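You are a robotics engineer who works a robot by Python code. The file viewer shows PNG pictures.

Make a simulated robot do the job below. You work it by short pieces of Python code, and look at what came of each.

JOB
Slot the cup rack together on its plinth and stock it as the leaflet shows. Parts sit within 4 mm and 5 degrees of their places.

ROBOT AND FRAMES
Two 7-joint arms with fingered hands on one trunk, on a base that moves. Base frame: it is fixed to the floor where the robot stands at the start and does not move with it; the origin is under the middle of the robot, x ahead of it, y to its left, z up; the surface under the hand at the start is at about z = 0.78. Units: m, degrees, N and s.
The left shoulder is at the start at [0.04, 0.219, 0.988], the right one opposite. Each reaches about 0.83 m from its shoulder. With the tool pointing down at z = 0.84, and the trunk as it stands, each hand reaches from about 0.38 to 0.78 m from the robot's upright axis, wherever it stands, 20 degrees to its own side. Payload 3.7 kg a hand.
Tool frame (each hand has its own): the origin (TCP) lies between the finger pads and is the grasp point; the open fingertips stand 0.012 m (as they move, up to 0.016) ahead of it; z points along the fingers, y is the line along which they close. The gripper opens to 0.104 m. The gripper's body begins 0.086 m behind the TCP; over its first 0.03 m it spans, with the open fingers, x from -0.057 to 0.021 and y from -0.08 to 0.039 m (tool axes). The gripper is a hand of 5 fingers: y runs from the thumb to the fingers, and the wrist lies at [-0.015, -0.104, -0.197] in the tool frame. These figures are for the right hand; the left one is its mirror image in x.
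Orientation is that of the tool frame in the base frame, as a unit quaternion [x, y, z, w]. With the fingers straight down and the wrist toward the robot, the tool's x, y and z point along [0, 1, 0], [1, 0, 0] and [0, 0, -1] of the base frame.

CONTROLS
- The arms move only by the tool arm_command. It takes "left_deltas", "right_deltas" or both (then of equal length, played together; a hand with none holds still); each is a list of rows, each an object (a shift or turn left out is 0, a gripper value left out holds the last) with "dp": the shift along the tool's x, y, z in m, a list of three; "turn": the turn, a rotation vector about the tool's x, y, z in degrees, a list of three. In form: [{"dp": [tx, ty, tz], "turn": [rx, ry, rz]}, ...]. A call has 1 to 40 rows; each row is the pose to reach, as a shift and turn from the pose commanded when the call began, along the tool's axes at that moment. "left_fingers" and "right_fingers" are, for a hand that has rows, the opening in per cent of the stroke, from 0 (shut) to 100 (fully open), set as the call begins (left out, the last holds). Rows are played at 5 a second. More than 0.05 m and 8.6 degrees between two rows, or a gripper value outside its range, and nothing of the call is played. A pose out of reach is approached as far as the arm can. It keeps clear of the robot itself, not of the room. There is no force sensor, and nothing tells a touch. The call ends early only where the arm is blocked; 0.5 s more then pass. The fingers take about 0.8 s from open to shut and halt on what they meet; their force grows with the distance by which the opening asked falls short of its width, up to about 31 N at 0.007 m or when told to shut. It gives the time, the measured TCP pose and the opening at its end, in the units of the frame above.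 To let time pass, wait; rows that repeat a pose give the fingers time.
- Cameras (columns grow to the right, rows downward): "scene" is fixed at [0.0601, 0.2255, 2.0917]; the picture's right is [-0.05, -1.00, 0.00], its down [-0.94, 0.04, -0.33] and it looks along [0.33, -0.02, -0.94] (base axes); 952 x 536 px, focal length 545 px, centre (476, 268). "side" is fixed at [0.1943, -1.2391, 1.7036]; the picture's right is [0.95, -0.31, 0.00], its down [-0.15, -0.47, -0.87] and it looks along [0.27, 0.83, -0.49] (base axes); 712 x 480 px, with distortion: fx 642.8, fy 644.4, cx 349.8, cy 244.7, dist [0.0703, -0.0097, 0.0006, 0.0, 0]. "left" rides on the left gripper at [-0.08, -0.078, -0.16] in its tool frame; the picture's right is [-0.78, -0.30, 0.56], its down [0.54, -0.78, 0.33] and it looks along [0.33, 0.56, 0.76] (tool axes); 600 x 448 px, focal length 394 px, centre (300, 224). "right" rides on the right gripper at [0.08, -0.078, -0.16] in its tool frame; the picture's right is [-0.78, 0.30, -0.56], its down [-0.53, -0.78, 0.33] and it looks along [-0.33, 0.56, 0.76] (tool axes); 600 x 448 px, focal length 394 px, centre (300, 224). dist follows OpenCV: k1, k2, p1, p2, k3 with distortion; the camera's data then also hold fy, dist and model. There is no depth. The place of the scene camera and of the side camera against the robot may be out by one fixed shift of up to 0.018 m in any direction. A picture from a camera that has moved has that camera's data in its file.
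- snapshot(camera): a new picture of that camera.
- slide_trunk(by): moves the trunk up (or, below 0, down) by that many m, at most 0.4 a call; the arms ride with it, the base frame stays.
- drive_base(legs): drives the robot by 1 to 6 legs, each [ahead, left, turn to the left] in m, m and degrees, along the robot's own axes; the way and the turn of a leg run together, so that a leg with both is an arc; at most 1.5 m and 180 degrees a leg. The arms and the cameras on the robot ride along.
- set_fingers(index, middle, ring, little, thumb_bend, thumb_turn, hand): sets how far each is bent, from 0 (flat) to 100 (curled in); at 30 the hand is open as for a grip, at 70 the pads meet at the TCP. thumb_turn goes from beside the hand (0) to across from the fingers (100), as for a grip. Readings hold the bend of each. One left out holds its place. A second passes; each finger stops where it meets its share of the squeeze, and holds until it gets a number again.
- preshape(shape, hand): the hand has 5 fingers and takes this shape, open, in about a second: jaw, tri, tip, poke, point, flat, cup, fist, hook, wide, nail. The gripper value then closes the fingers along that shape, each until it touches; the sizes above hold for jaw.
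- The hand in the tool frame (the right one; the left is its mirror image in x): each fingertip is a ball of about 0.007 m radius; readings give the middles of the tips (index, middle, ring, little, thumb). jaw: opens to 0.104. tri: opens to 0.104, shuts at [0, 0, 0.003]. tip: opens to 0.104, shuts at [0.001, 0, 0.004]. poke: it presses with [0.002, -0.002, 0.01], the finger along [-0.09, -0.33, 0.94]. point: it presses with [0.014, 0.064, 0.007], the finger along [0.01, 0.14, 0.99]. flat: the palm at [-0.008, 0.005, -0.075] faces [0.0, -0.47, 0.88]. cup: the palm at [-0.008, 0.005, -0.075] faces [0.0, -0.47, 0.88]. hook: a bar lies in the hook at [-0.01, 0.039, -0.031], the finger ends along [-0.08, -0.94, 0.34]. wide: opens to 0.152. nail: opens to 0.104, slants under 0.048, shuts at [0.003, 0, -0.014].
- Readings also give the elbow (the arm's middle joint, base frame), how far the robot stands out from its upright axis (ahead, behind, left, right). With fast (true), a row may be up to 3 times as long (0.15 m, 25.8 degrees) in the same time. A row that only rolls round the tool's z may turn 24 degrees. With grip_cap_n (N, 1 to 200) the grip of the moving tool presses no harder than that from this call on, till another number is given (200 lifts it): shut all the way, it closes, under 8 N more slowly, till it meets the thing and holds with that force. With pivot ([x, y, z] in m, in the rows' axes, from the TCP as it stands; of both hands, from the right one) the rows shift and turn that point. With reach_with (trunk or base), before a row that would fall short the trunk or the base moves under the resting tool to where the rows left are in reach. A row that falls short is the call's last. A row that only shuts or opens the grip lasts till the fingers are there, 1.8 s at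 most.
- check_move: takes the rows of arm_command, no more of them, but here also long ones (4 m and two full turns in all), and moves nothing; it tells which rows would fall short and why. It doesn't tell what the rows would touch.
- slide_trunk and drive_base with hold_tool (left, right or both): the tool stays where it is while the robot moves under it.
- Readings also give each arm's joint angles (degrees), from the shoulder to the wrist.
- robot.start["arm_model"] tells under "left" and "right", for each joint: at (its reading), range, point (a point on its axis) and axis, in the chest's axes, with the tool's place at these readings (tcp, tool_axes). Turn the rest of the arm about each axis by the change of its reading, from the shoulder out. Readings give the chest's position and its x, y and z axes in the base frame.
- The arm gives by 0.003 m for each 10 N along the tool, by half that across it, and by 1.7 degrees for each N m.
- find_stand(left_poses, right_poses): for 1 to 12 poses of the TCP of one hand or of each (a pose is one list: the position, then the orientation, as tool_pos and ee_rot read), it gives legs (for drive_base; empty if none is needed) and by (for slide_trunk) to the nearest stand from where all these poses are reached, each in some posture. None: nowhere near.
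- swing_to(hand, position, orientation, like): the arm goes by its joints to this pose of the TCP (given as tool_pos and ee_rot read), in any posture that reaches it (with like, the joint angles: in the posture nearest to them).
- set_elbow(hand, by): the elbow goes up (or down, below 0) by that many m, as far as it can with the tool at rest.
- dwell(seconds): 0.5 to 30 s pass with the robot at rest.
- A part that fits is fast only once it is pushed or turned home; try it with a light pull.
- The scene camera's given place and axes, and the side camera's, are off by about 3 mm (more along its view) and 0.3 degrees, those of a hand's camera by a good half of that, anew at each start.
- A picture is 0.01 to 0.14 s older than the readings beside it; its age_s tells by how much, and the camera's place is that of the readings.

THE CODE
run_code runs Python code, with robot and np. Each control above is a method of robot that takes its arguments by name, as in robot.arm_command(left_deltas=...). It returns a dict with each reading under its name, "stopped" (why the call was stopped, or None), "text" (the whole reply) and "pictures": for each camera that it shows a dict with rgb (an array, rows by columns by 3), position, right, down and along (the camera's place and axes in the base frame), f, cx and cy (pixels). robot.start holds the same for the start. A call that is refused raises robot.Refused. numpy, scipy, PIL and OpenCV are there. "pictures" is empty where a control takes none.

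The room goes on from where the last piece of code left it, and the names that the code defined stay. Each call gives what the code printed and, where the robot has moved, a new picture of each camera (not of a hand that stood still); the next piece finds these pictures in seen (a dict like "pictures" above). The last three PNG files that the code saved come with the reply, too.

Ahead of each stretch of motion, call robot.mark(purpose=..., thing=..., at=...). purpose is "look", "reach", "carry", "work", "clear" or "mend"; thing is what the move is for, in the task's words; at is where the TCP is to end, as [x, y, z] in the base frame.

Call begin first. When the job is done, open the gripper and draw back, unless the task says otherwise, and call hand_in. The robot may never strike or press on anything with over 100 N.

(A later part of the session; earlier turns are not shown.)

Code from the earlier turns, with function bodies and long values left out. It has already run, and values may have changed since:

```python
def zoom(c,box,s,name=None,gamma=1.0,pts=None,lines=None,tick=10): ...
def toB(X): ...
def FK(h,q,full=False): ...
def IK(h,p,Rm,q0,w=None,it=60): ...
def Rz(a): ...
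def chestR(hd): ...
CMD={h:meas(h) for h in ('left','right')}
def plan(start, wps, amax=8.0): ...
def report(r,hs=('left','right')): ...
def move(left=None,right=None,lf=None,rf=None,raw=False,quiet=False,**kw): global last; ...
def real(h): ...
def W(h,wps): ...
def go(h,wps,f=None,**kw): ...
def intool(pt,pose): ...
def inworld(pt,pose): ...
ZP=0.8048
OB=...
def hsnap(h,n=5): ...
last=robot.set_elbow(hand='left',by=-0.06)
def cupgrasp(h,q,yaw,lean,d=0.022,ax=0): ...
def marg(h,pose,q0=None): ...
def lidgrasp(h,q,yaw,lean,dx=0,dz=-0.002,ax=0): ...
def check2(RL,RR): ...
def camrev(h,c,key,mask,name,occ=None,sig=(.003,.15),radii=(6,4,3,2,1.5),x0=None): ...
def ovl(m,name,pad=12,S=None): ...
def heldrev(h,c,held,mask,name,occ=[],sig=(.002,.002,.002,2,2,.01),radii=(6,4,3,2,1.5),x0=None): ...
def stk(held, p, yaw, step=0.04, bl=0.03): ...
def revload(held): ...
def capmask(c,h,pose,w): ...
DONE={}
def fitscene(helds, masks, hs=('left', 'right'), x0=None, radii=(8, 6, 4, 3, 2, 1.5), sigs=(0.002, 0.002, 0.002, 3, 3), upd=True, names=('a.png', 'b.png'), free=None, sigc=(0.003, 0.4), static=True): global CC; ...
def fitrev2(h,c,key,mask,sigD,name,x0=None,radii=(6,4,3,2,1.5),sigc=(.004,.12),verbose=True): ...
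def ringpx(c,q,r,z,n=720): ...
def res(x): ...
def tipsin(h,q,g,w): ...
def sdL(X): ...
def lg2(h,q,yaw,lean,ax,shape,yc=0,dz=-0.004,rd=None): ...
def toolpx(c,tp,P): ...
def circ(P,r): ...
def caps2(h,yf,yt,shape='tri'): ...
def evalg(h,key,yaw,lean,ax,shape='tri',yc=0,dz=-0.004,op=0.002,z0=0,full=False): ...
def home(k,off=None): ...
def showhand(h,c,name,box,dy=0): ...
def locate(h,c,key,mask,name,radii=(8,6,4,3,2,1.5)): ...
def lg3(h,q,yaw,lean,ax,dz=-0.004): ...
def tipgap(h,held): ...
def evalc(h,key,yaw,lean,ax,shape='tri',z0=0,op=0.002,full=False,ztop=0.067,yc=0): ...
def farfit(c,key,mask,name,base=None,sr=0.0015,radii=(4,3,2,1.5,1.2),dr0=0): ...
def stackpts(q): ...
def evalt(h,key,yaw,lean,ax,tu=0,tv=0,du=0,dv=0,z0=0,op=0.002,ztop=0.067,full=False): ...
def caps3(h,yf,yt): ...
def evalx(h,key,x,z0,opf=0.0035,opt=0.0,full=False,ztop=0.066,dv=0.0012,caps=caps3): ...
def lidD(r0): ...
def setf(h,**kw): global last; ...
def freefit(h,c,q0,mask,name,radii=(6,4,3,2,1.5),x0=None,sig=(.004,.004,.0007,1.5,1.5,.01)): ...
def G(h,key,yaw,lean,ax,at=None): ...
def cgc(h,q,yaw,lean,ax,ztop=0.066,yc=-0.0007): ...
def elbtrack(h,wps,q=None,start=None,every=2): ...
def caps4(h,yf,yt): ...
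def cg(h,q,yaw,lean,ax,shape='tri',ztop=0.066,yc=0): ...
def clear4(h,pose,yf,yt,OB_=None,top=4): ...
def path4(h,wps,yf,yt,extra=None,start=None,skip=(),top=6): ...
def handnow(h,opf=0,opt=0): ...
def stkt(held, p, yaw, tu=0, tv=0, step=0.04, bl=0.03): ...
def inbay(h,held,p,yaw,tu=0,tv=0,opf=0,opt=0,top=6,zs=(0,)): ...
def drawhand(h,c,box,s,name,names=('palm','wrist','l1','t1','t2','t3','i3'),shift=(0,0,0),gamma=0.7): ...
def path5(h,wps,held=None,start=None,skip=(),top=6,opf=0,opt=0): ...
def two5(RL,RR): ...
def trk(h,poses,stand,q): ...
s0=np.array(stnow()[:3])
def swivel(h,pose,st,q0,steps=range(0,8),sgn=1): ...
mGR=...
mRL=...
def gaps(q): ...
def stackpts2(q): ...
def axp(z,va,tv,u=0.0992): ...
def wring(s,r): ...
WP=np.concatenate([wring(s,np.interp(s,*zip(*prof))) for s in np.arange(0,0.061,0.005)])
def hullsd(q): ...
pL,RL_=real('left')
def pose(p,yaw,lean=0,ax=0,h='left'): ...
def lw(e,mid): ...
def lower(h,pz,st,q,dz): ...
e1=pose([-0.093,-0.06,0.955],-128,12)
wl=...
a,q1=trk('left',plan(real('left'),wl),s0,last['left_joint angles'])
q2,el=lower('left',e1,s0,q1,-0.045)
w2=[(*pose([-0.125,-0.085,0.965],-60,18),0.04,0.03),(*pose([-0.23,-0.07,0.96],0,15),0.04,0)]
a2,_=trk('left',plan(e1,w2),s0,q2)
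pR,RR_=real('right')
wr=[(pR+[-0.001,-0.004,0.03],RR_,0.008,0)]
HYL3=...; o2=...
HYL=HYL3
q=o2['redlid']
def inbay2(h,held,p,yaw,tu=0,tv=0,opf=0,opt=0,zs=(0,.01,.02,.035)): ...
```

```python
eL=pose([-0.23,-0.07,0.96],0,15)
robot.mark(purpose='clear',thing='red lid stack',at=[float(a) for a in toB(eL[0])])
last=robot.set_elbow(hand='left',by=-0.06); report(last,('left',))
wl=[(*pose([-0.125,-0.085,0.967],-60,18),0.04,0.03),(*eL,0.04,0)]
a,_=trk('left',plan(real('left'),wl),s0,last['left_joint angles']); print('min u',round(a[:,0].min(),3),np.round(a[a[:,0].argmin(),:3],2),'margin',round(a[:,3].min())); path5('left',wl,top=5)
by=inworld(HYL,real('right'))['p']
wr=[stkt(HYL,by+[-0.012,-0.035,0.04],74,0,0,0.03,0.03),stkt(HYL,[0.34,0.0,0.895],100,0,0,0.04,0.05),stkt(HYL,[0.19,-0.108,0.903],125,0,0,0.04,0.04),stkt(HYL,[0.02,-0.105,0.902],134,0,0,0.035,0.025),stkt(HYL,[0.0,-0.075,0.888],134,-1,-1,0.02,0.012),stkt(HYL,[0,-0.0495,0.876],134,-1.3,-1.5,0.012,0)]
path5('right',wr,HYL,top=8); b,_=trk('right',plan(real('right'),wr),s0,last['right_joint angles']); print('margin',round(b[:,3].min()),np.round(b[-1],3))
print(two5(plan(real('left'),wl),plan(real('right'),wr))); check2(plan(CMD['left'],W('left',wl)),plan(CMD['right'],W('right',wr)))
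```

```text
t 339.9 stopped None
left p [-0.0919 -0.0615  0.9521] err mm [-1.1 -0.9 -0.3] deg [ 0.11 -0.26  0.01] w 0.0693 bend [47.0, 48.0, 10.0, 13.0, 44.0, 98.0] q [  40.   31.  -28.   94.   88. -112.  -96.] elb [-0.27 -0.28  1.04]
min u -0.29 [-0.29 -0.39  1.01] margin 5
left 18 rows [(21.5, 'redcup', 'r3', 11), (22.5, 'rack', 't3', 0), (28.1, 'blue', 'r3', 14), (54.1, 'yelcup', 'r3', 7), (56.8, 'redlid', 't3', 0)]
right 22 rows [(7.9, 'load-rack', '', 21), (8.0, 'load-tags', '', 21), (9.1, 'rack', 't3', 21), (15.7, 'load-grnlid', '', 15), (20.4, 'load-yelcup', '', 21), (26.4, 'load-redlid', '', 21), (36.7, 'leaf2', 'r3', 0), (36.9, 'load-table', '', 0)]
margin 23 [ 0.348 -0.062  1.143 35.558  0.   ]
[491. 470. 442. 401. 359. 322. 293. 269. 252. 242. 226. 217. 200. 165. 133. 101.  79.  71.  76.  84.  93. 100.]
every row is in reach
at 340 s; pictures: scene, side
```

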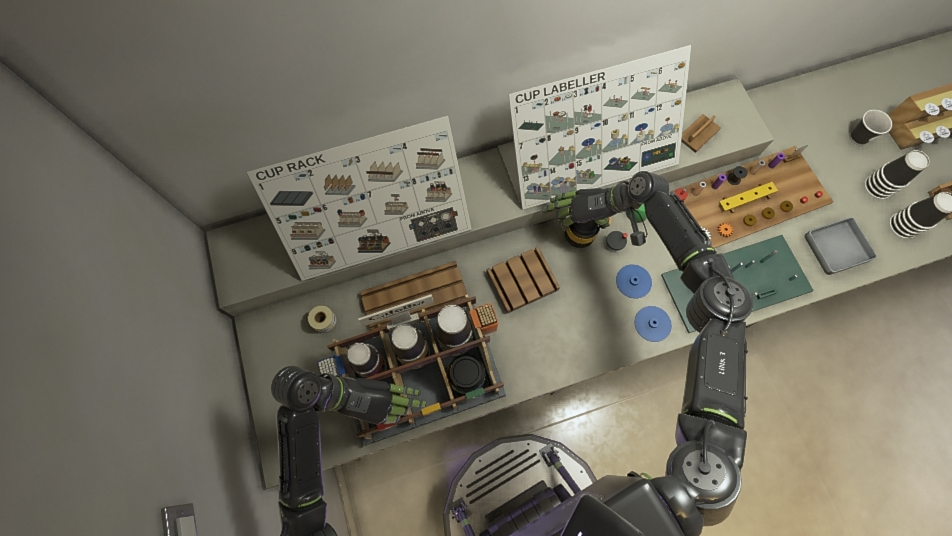

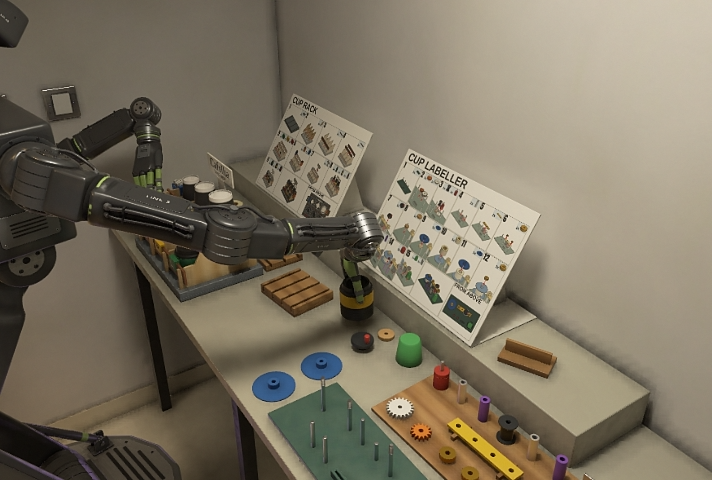

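```python
def forearm(h,pz,q0):
    a,q=trk(h,[pz],s0,q0); el=a[0,:3]; wrist=pz[0]+pz[1]@np.array([-0.015 if h=='right' else 0.015,-0.104,-0.197]); X=np.linspace(el,wrist,30)
    return {k:round(float(OB[k](X).min()-0.048)*1000) for k in ('grncup','yelcup','sign','orange')}
qh=trk('right',plan(real('right'),wr),s0,last['right_joint angles'])[1]
print(forearm('right',wr[-1][:2],qh),forearm('right',stkt(HYL,[0,-0.0471,ZP+0.003],134,-1.5)[:2],qh))
robot.mark(purpose='carry',thing='yellow lid stack',at=[float(a) for a in toB(wr[-1][0])])
move(left=W('left',wl),right=W('right',wr))
o=fitscene({'right':HYL},{'right':mGR},hs=('right',),names=('b.png',),radii=(6,4,3,2,1.5),sigc=(.003,.2))
print(gaps(inworld(o['right'],real('right'))),last['right_fingertips'])
```

```text
{'grncup': 88, 'yelcup': 107, 'sign': 75, 'orange': 148} {'grncup': 20, 'yelcup': 42, 'sign': 30, 'orange': 89}
rows 22
t 345.4 stopped None
left p [-0.2295 -0.0728  0.9573] err mm [-2.5 -2.  -0.5] deg [ 0.25 -0.62  0.24] w 0.0693 bend [47.0, 48.0, 10.0, 13.0, 44.0, 98.0] q [ 13.  42. -10. 129.  26. -92.  14.] elb [-0.3  -0.41  1.01]
right p [-0.0068 -0.0615  0.9397] err mm [-2.9 -0.7 -0. ] deg [0.1  0.01 0.08] w 0.0767 bend [46.0, 49.0, 10.0, 11.0, 38.0, 97.0] q [ 73.  13. -83.  85. 100. -68. -60.] elb [ 0.35 -0.06  1.14]
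n,med [(867, 0.21)]
off right [-2.6 -0.4 -3.6] [0.21 0.16 0.07]
right bottom [-0.001  -0.049   0.8743] axis [-0.45 -3.03] slip [-0.4 -0.1 -0.4] sd [0.1 0.  0.3]
sway 0.02
{'front': -0.3, 'mid': 7.9, 'left': 6.4, 'right': 9.0, 'low': 0.8722} [[0.0055, 0.0378, 0.0042], [-0.0106, 0.0337, 0.0033], [-0.0306, 0.086, -0.0131], [-0.0502, 0.0691, -0.0298], [0.0005, -0.054, 0.0019]]
at 345 s; pictures: scene, right, left, side, b.png
```

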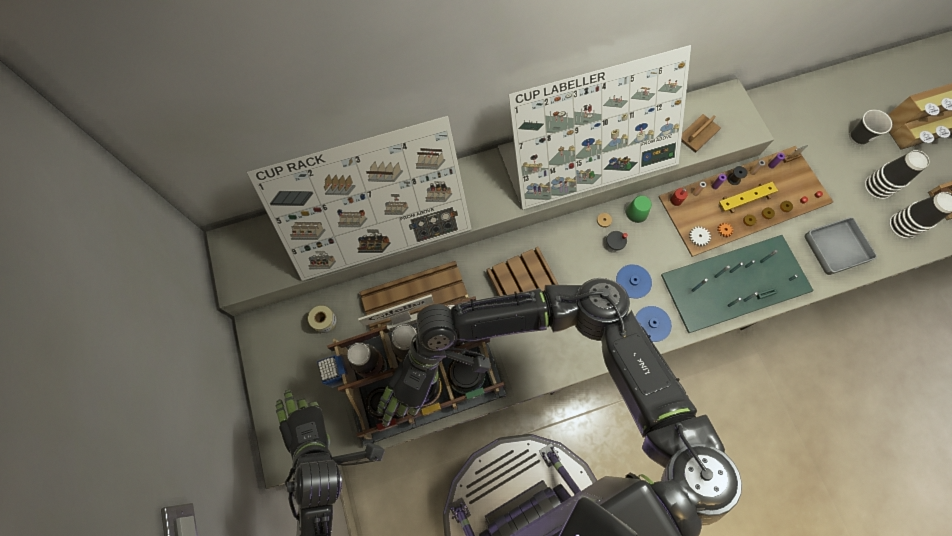

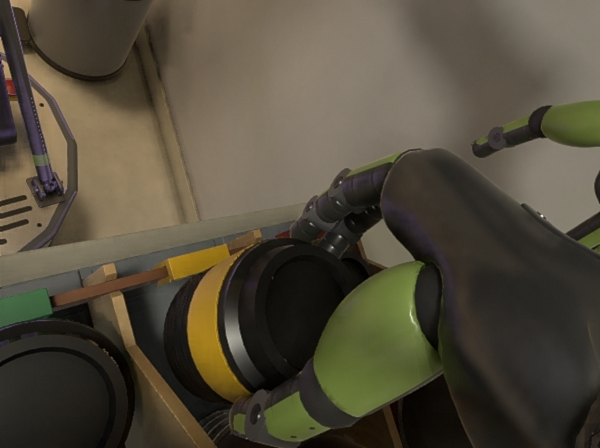

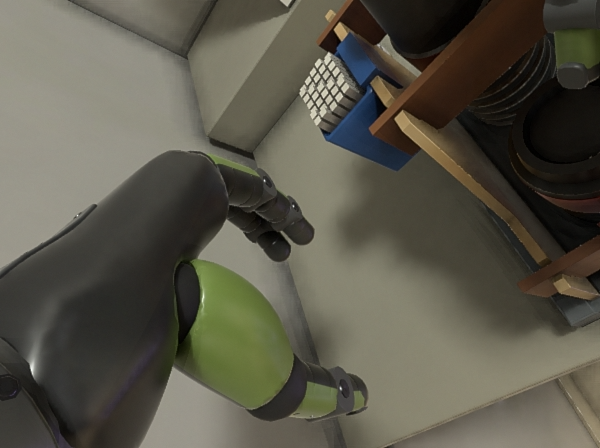

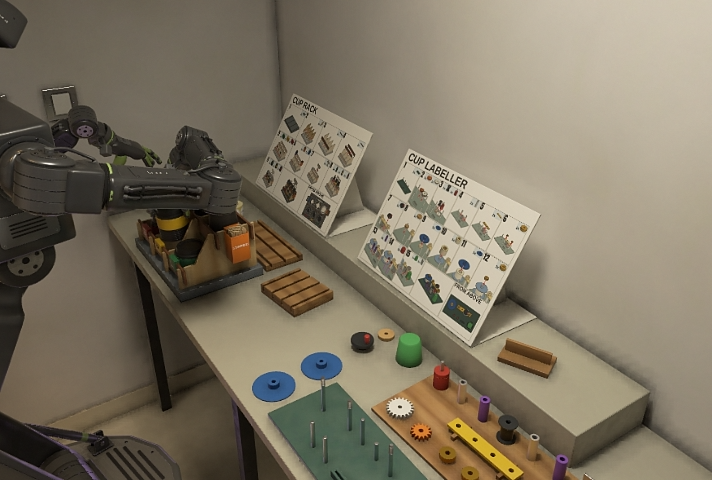

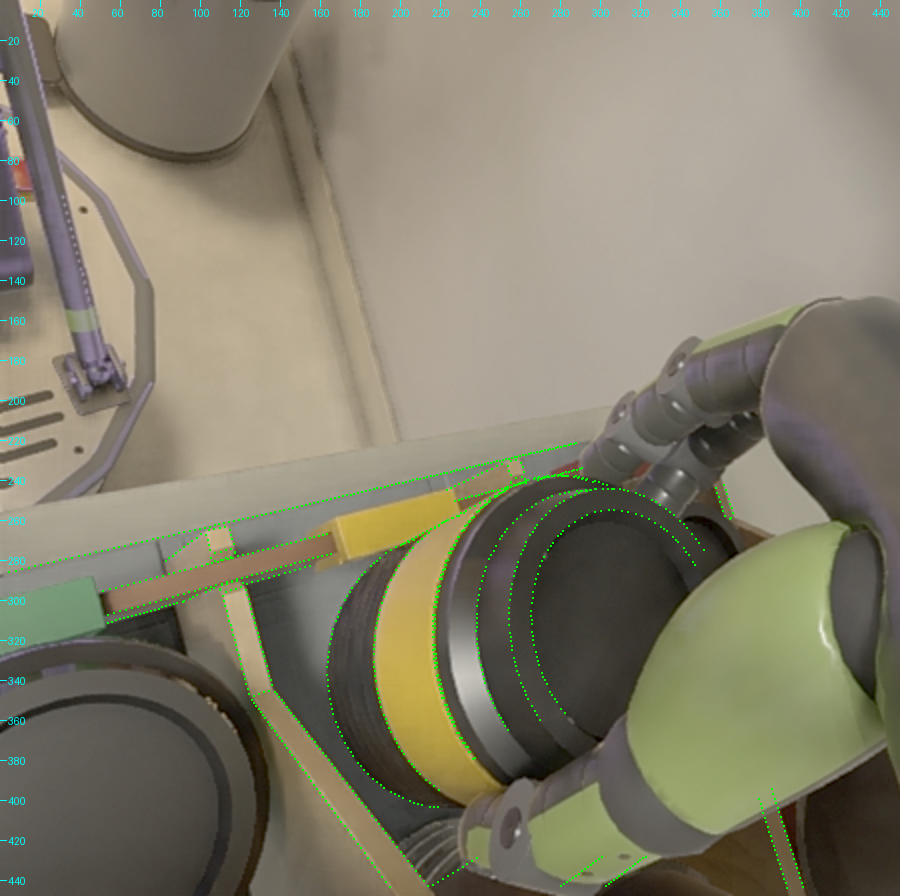

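```python
HYL=o['right']
wr=[stkt(HYL,axp(0.8735,-0.0452,-2.2,-0.0005),134,-1.4,-2.2,0.003,0.0),stkt(HYL,axp(0.86,-0.0452,-2.2,-0.0005),134,-1.5,-2.2,0.006,0),stkt(HYL,axp(0.832,-0.0458,-1.5,-0.0005),134,-1.6,-1.5,0.008,0)]
wf=stkt(HYL,axp(0.809,-0.0462,-0.3,-0.0003),134,-1.5,-0.3,0.006,0)
for w in wr+[wf]: print(gaps(inworld(HYL,w[:2])))
path5('right',wr+[wf],HYL,top=9)
robot.mark(purpose='carry',thing='yellow lid stack',at=[float(a) for a in toB(wf[0])])
go('right',wr)
o=fitscene({'right':HYL},{'right':mGR},hs=('right',),names=('b.png',),radii=(4,3,2,1.5),sigc=(.003,.15))
HYL=o['right']; print(gaps(inworld(HYL,real('right'))),last['right_fingertips'])
```

```text
{'front': 3.2, 'mid': 4.1, 'left': 5.8, 'right': 8.5, 'low': 0.8717}
{'front': 3.5, 'mid': 4.1, 'left': 5.7, 'right': 8.5, 'low': 0.8582}
{'front': 3.0, 'mid': 4.4, 'left': 5.6, 'right': 8.5, 'low': 0.8305}
{'front': 2.6, 'mid': None, 'left': 5.9, 'right': 8.3, 'low': 0.808}
right 12 rows [(2.5, 'rack', 't2', 11), (2.6, 'load-tags', '', 10), (3.2, 'load-rack', '', 11), (3.4, 'tags', 'i3', 11), (8.4, 'yelcup', 'wrist', 11), (11.6, 'redlid', 'r3', 11), (15.9, 'load-yelcup', '', 3), (18.3, 'load-grnlid', '', 10), (21.7, 'grnlid', 't3', 11)]
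rows 8
t 348.0 stopped None
right p [-0.0052 -0.0557  0.8974] err mm [-0.5 -0.7 -0.2] deg [ 0.04 -0.06  0.27] w 0.0767 bend [46.0, 49.0, 10.0, 11.0, 38.0, 97.0] q [ 69.  11. -85.  78. 100. -67. -65.] elb [ 0.34 -0.07  1.12]
n,med [(898, 0.21)]
off right [-0.  -0.3 -2.8] [0.24 0.1  0.16]
right bottom [ 0.0014 -0.0443  0.8326] axis [-1.22 -1.95] slip [-0.1 -0.1 -0.2] sd [0.2 0.  0.3]
sway 0.22
{'front': 3.3, 'mid': 4.3, 'left': 8.0, 'right': 6.5, 'low': 0.831} [[0.0055, 0.0378, 0.0042], [-0.0106, 0.0337, 0.0033], [-0.0306, 0.086, -0.0131], [-0.0502, 0.0691, -0.0298], [0.0005, -0.054, 0.0019]]
at 348 s; pictures: scene, right, side, b.png
```

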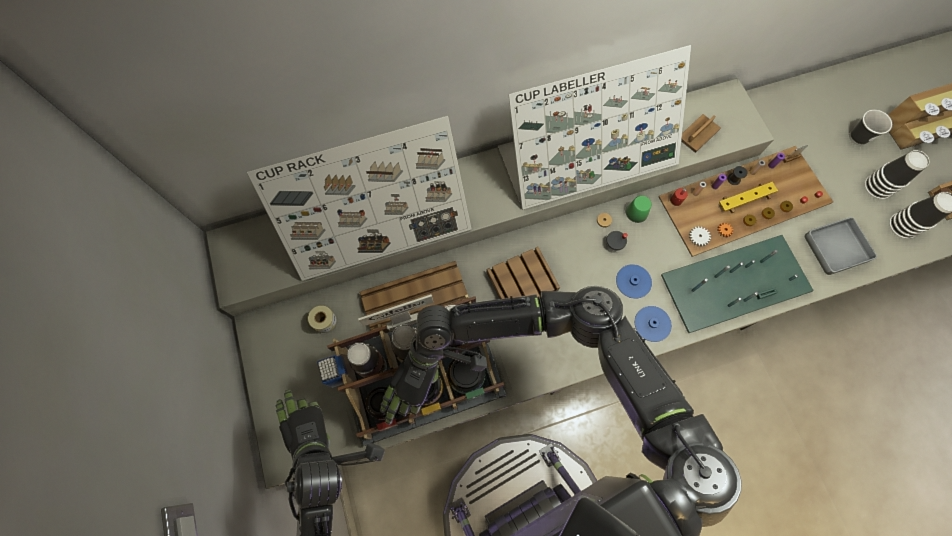

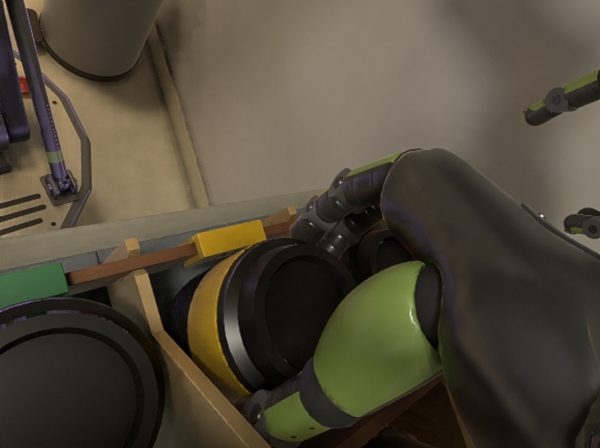

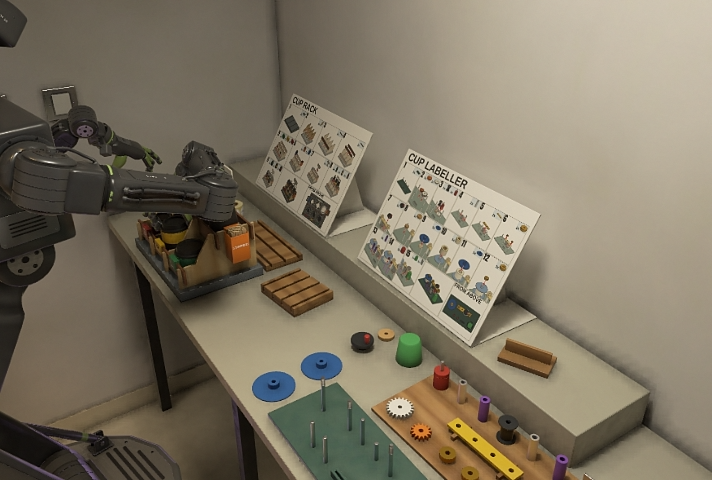

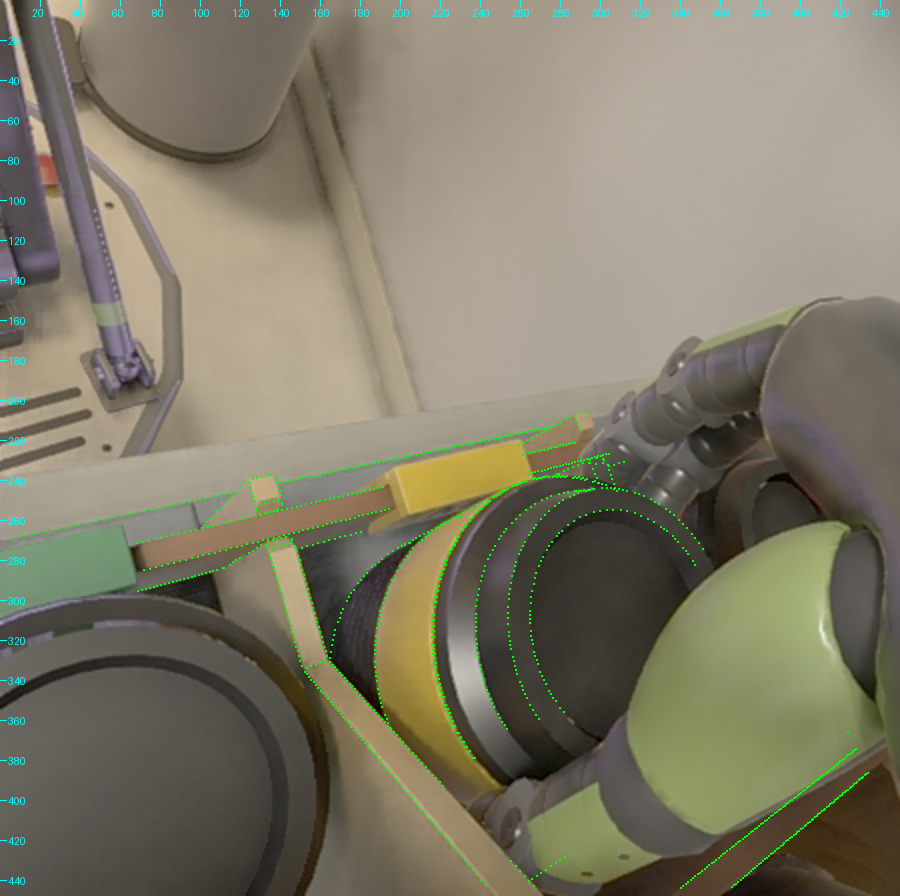

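```python
wr=[stkt(HYL,axp(0.826,-0.046,-1.3,-0.0003),134,-1.5,-1.3,0.005,0),stkt(HYL,axp(0.808,-0.0463,-0.3,-0.0002),134,-1.4,-0.3,0.006,0)]
robot.mark(purpose='carry',thing='yellow lid stack',at=[float(a) for a in toB(wr[-1][0])])
go('right',wr)
o=fitscene({'right':HYL},{'right':mGR},hs=('right',),names=('b.png',),radii=(4,3,2,1.5),sigc=(.003,.15))
HYL=o['right']; qYL=inworld(HYL,real('right')); print(gaps(qYL),last['right_fingertips'],last['right_bend'])
P,r,nm=handnow('right',0.004,0.0); tp=real('right'); X=P@tp[1].T+tp[0]
for ob in ('rack','tags','redlid'):
    d=OB[ob](X)-r; print(ob,sorted([(round(float(d[nm==n].min())*1000,1),str(n)) for n in set(nm)])[:4])
```

```text
rows 5
t 349.5 stopped None
right p [-0.0074 -0.0557  0.8728] err mm [-0.9 -0.9 -0.5] deg [-0.04 -0.05 -0.16] w 0.0767 bend [46.0, 49.0, 10.0, 11.0, 38.0, 97.0] q [ 67.  10. -85.  74. 100. -66. -68.] elb [ 0.33 -0.08  1.11]
n,med [(771, 0.25)]
off right [-0.6  0.1 -3.1] [ 0.03 -0.03 -0.12]
right bottom [-0.0004 -0.0458  0.8078] axis [-1.59 -0.03] slip [0.1 0.  0.1] sd [0.2 0.1 0.3]
sway -0.06
{'front': 2.9, 'mid': None, 'left': 5.7, 'right': 8.4, 'low': 0.8067} [[0.0055, 0.0378, 0.0042], [-0.0106, 0.0337, 0.0033], [-0.0306, 0.086, -0.0131], [-0.0502, 0.0691, -0.0298], [0.0005, -0.054, 0.0019]] [46.0, 49.0, 10.0, 11.0, 38.0, 97.0]
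rack [(2.7, 't2'), (2.8, 'i3'), (3.5, 'm3'), (3.5, 't3')]
tags [(5.7, 'i3'), (12.9, 'r3'), (13.8, 'i2'), (20.4, 'm3')]
redlid [(10.0, 'r3'), (11.4, 'l3'), (13.6, 'r2'), (21.7, 'm3')]
at 350 s; pictures: scene, right, side, b.png
```

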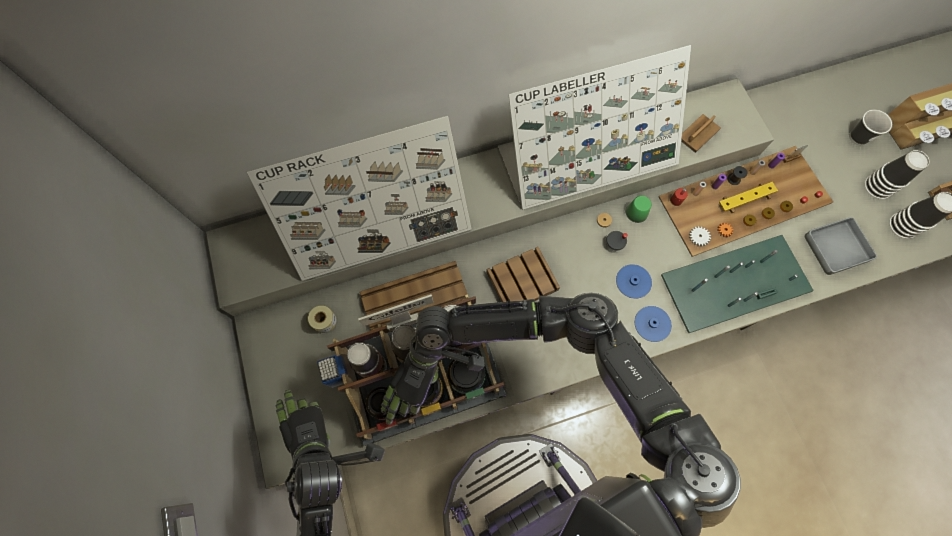

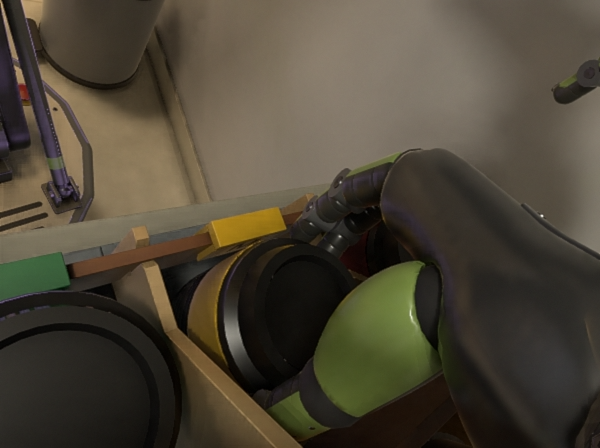

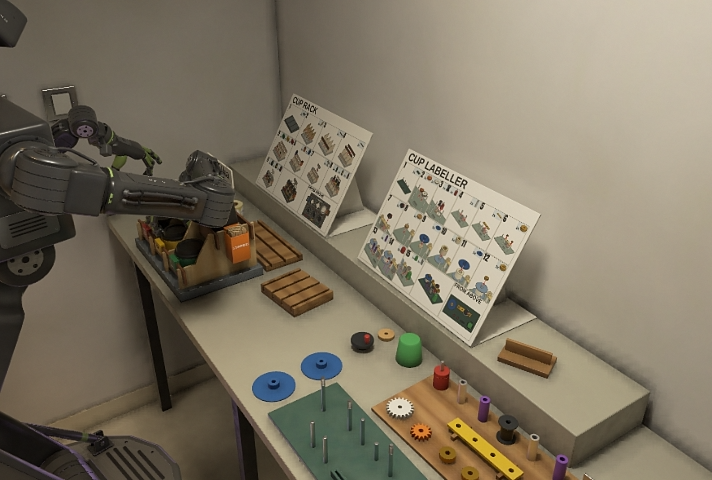

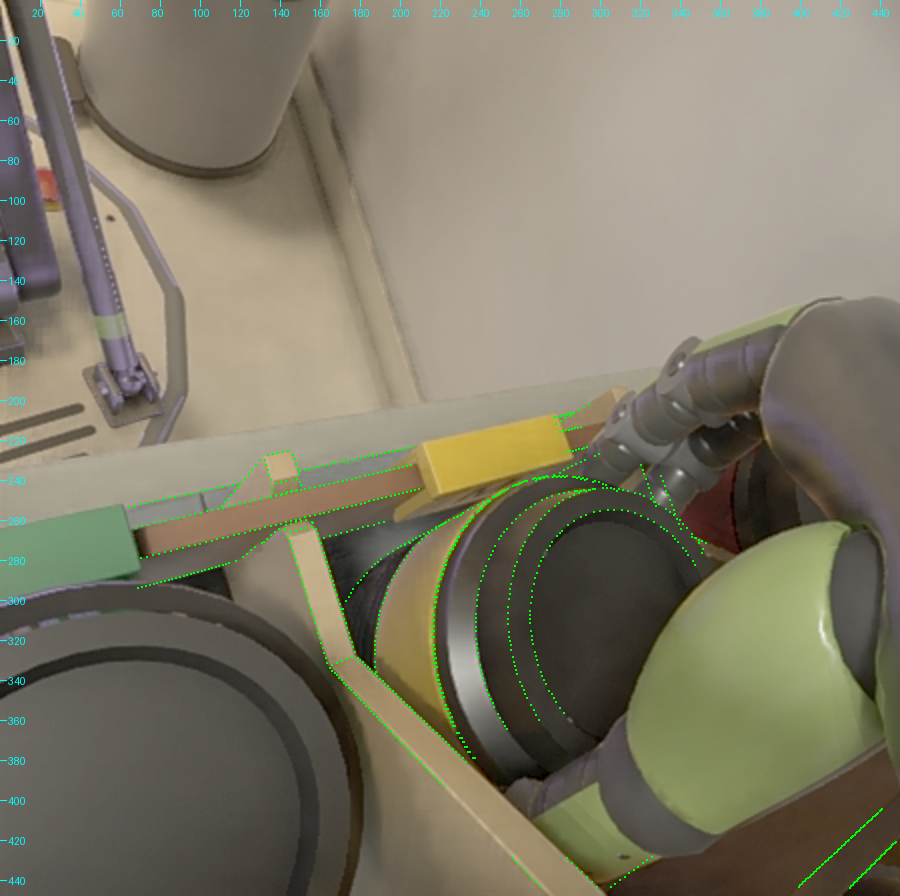

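```python
robot.mark(purpose='clear',thing='yellow lid stack',at=[float(a) for a in toB(real('right')[0])])
setf('right',index=42.5,middle=44)
q0=dict(qYL,p=np.r_[qYL['p'][:2]+[-0.0008,-0.0008],ZP],R=np.eye(3))
o2=fitscene({},{'right':mGR},hs=('right',),names=('b.png',),radii=(8,6,4,3,2,1.5),sigc=(.002,.12),free={'yellid':q0})
print(gaps(o2['yellid']),tipgap('right',intool(o2['yellid'],real('right'))))
```

```text
t 350.8 stopped None
right p [-0.0069 -0.0526  0.8739] err mm [-0.4  2.3  0.6] deg [ 0.07 -0.03 -0.26] w 0.0776 bend [42.0, 45.0, 10.0, 11.0, 37.0, 97.0] q [ 67.  10. -85.  74. 100. -66. -68.] elb [ 0.34 -0.08  1.11]
[[0.0062, 0.0429, 0.0036], [-0.0115, 0.0407, 0.0029], [-0.0306, 0.086, -0.0131], [-0.0502, 0.0691, -0.0298], [0.0024, -0.05, 0.0034]]
n,med [(563, 0.34)]
off right [-0.1  2.  -3.5] [-0.28 -0.12 -0.25]
yellid bottom [-0.0006 -0.0459  0.8045] axis [ 0.28 -0.42] slip [ 0.6  0.7 -0.3] sd [0.4 0.2 0.4]
sway -0.26
{'front': 2.4, 'mid': None, 'left': 7.3, 'right': 8.3, 'low': 0.8041} [[50.1, -16.4, 11.1], [48.8, -15.4, 9.9], [43.3, -14.9, 4.6]]
at 351 s; pictures: scene, side, b.png
```

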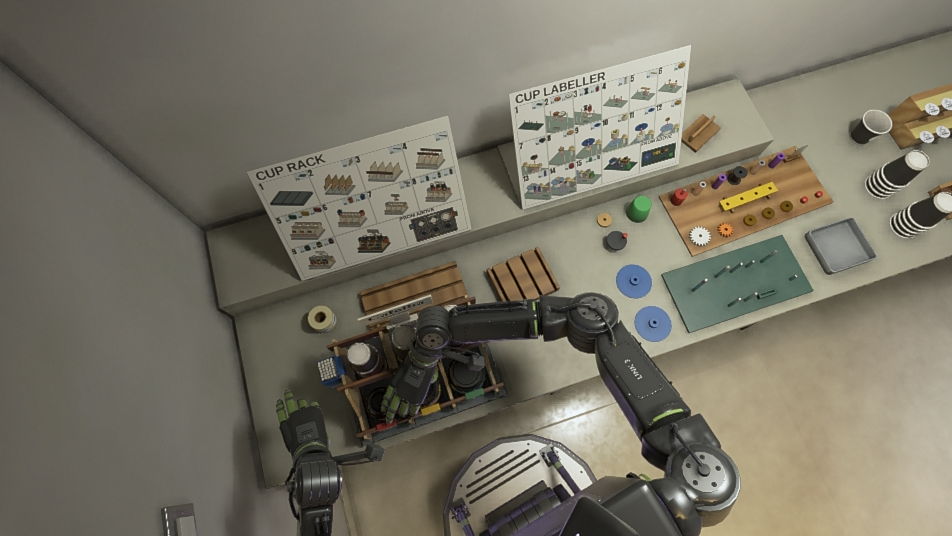

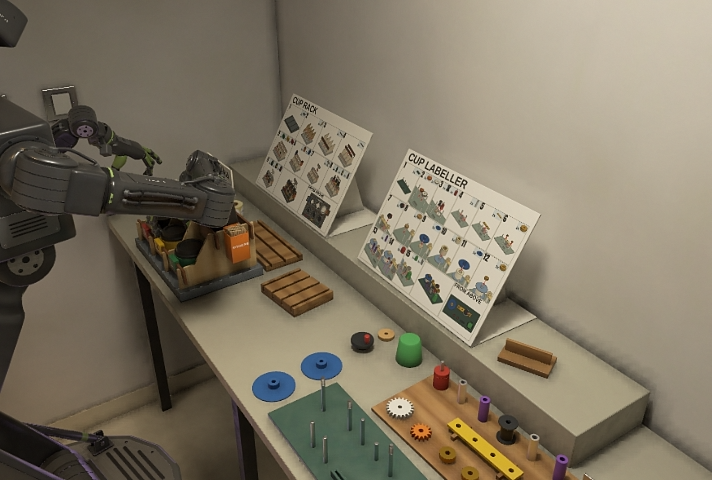

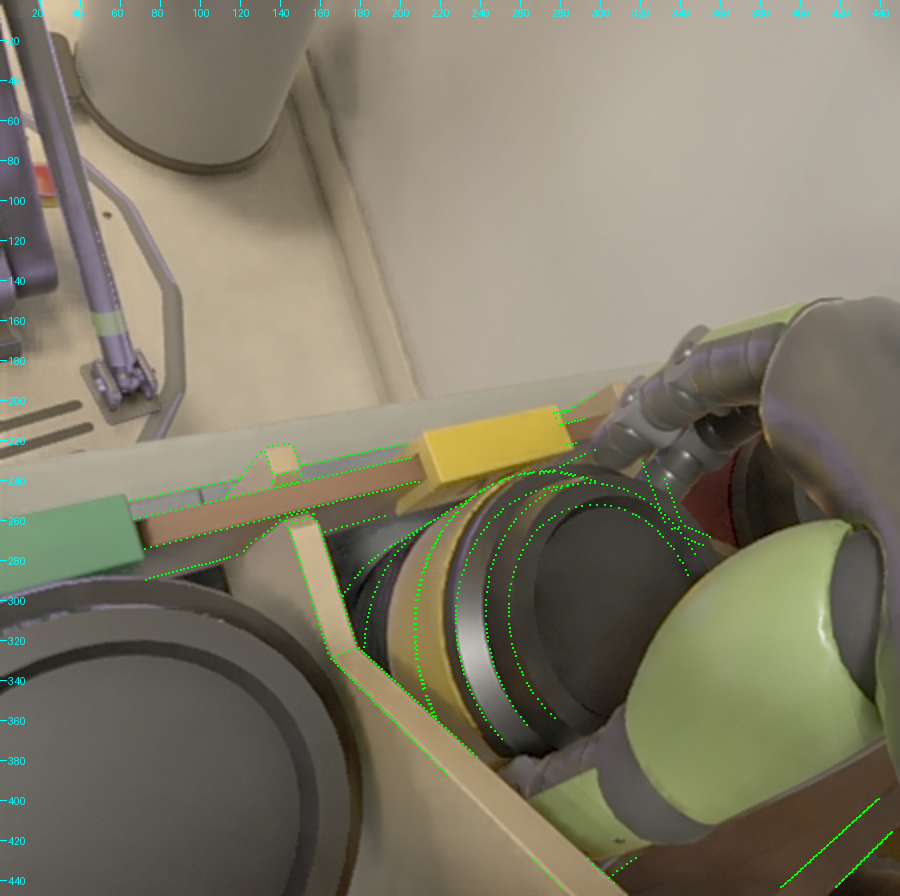

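```python
H0=dict(HYL,p=HYL['p']+[0.0,0.0045,0])
for x0 in ([0,0,0,0,0],[-0.003,0.002,0,0,0],[-0.003,0.002,0,2,-2]):
    o=fitscene({'right':H0},{'right':mGR},hs=('right',),names=('b.png',),radii=(10,8,6,4,3,2,1.5),sigc=(.002,.12),sigs=(.004,.004,.003,4,4),x0={'right':x0})
    q=inworld(o['right'],real('right')); print(gaps(q),tipgap('right',o['right']))
zoom(CC['right'],(150,180,400,448),4,'a.png',gamma=0.5,tick=20)
```

```text
n,med [(741, 0.26)]
off right [ 0.   2.  -3.5] [-0.33 -0.11 -0.28]
right bottom [-0.0064 -0.0477  0.8048] axis [-0.05  0.53] slip [-1.2  0.1 -2.5] sd [0.2 0.1 0.4]
sway -0.19
{'front': 1.4, 'mid': None, 'left': 1.5, 'right': 14.4, 'low': 0.8044} [[45.9, -17.2, 6.9], [43.2, -15.9, 4.2], [48.6, -15.0, 9.7]]
n,med [(642, 0.33)]
off right [ 0.1  2.  -3.5] [-0.34 -0.09 -0.29]
right bottom [-0.0022 -0.0465  0.8033] axis [-5.64 -0.72] slip [-4.8 -0.5 -4.4] sd [0.3 0.1 0.5]
sway -0.15
{'front': 1.4, 'mid': None, 'left': -0.7, 'right': 10.4, 'low': 0.7994} [[44.3, -12.3, 6.9], [40.8, -10.3, 5.5], [50.7, -17.9, 11.6]]
n,med [(643, 0.33)]
off right [ 0.1  2.  -3.5] [-0.35 -0.08 -0.29]
right bottom [-0.0021 -0.0465  0.8034] axis [-5.64 -0.73] slip [-4.7 -0.5 -4.2] sd [0.3 0.1 0.5]
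sway -0.13
{'front': 1.4, 'mid': None, 'left': -0.6, 'right': 10.3, 'low': 0.7996} [[44.4, -12.4, 6.8], [40.9, -10.5, 5.4], [50.6, -18.1, 11.5]]
at 351 s; pictures: b.png, a.png
```

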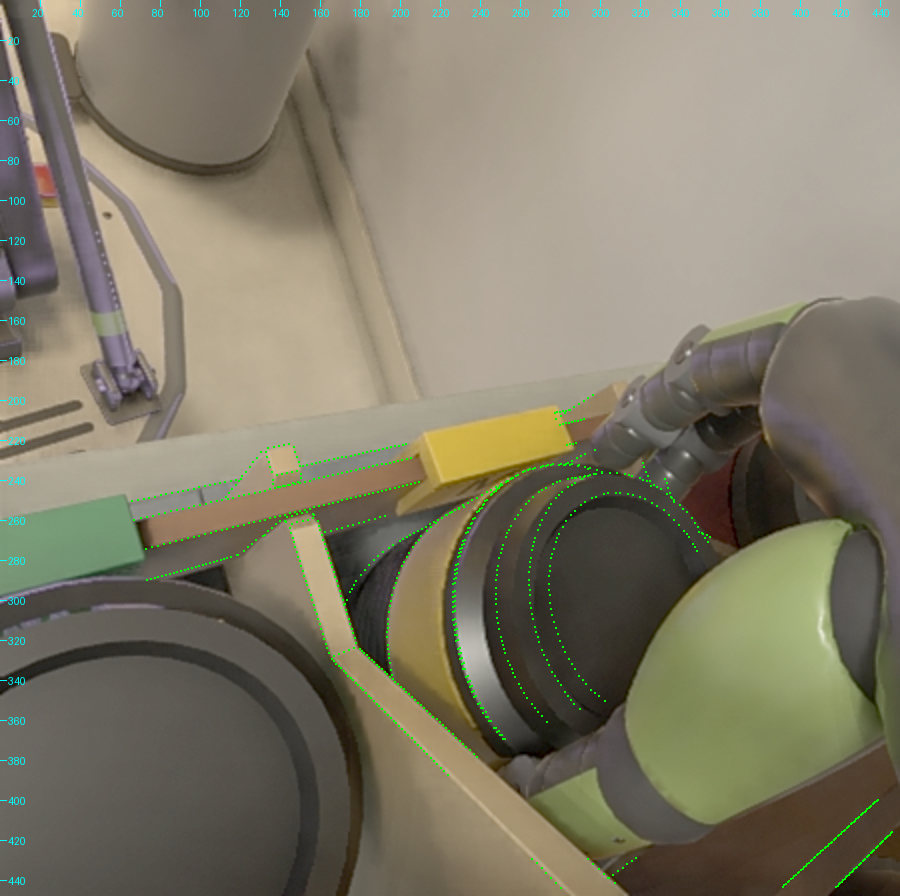

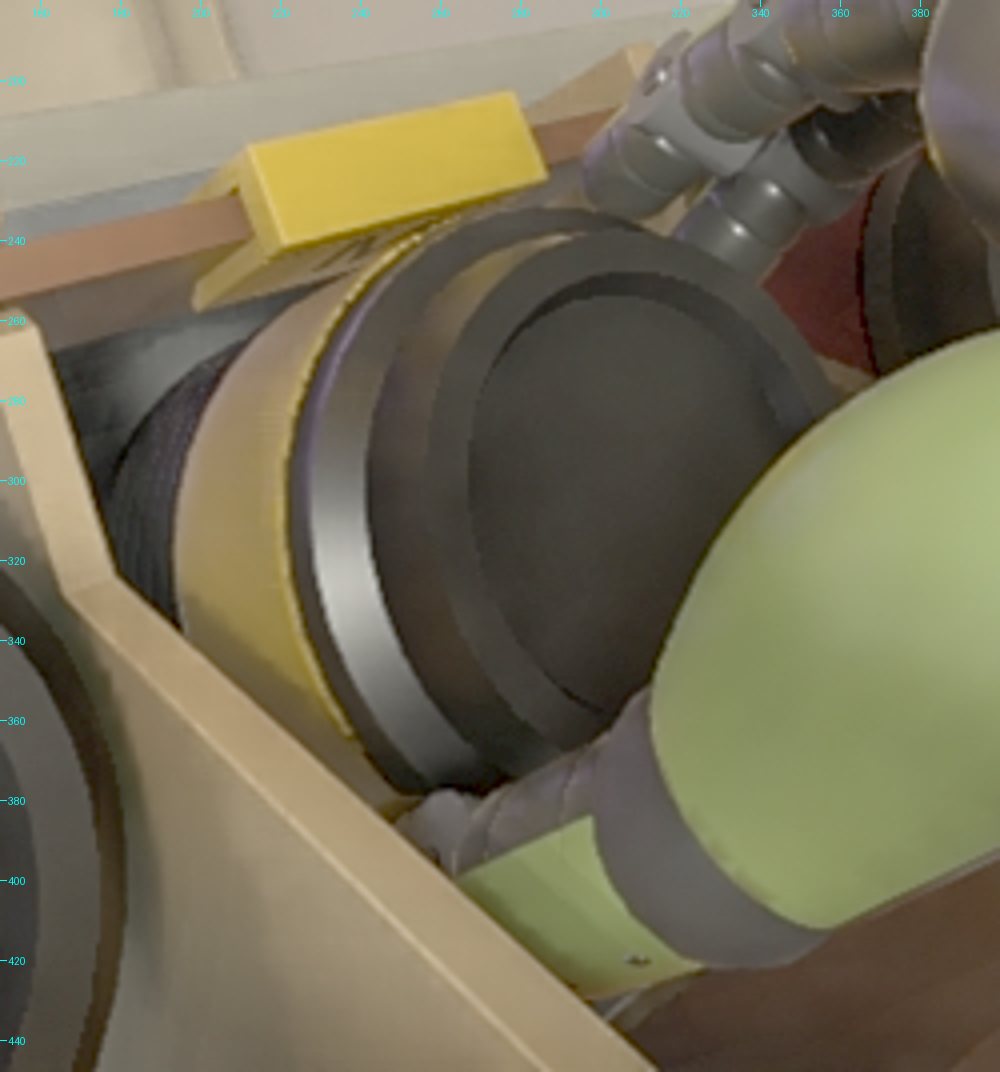

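```python
o=fitscene({'right':H0},{'right':mGR},hs=('right',),names=('a.png',),radii=(10,8,6,4,3,2,1.5),sigc=(.002,.12),sigs=(.004,.004,.003,4,4)); HYL=o['right']
robot.mark(purpose='mend',thing='yellow lid stack',at=[float(a) for a in toB(real('right')[0]+[0.004,-0.002,0])])
setf('right',index=45,middle=46.8)
H1=dict(HYL,p=HYL['p']+[0.0,-0.002,0])
o=fitscene({'right':H1},{'right':mGR},hs=('right',),names=('b.png',),radii=(8,6,4,3,2,1.5),sigc=(.002,.12),sigs=(.003,.003,.002,3,3)); HYL=o['right']
print(gaps(inworld(HYL,real('right'))),tipgap('right',HYL))
for yaw in (134,136,138,140):
    print(yaw,inbay2('right',HYL,[-0.0007,-0.047,ZP],yaw,0,0,0.003,0.001))
```

```text
n,med [(747, 0.26)]
off right [ 0.1  2.  -3.5] [-0.35 -0.06 -0.29]
right bottom [-0.0064 -0.0477  0.8047] axis [0.   0.56] slip [-1.2  0.1 -2.5] sd [0.2 0.1 0.4]
sway -0.12
t 352.8 stopped None
right p [-0.0074 -0.0551  0.8718] err mm [-0.9 -0.3 -1.5] deg [-0.07  0.06 -0.15] w 0.075 bend [44.0, 45.0, 10.0, 11.0, 36.0, 97.0] q [ 67.  10. -85.  74. 100. -66. -68.] elb [ 0.34 -0.08  1.11]
[[0.0046, 0.0407, 0.0038], [-0.0116, 0.0386, 0.0042], [-0.0306, 0.086, -0.0131], [-0.0502, 0.0691, -0.0298], [0.0015, -0.0491, 0.0028]]
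n,med [(748, 0.3)]
off right [ 0.1  0.1 -3.9] [-0.39 -0.15 -0.16]
right bottom [-0.005  -0.0488  0.8049] axis [-0.07  0.47] slip [-0.1 -0.7  0.5] sd [0.2 0.1 0.4]
sway 0.45
{'front': 0.3, 'mid': None, 'left': 2.9, 'right': 13.0, 'low': 0.8046} [[44.7, -17.7, 5.7], [42.6, -17.7, 3.5], [46.1, -15.0, 7.3]]
134 ([(-0.5, 'rack', 't2'), (0.3, 'rack', 't3'), (0.7, 'rack', 't1'), (1.7, 'tags', 'i3'), (1.8, 'rack', 'i3'), (4.4, 'rack', 'm3')], [8.5, 17.3])
136 ([(0.3, 'tags', 'i3'), (0.6, 'rack', 't2'), (1.4, 'rack', 'i3'), (1.4, 'rack', 't1'), (1.4, 'rack', 't3'), (5.1, 'rack', 'm3')], [7.0, 17.9])
138 ([(-1.1, 'tags', 'i3'), (1.1, 'rack', 'i3'), (1.7, 'rack', 't2'), (2.3, 'rack', 't1'), (2.5, 'rack', 't3'), (5.9, 'rack', 'm3')], [5.7, 18.6])
140 ([(-2.5, 'tags', 'i3'), (0.9, 'rack', 'i3'), (1.0, 'rack', 't2'), (1.8, 'rack', 't3'), (3.2, 'rack', 't1'), (6.8, 'rack', 'm3')], [4.7, 19.5])
at 353 s; pictures: scene, side, a.png, b.png
```

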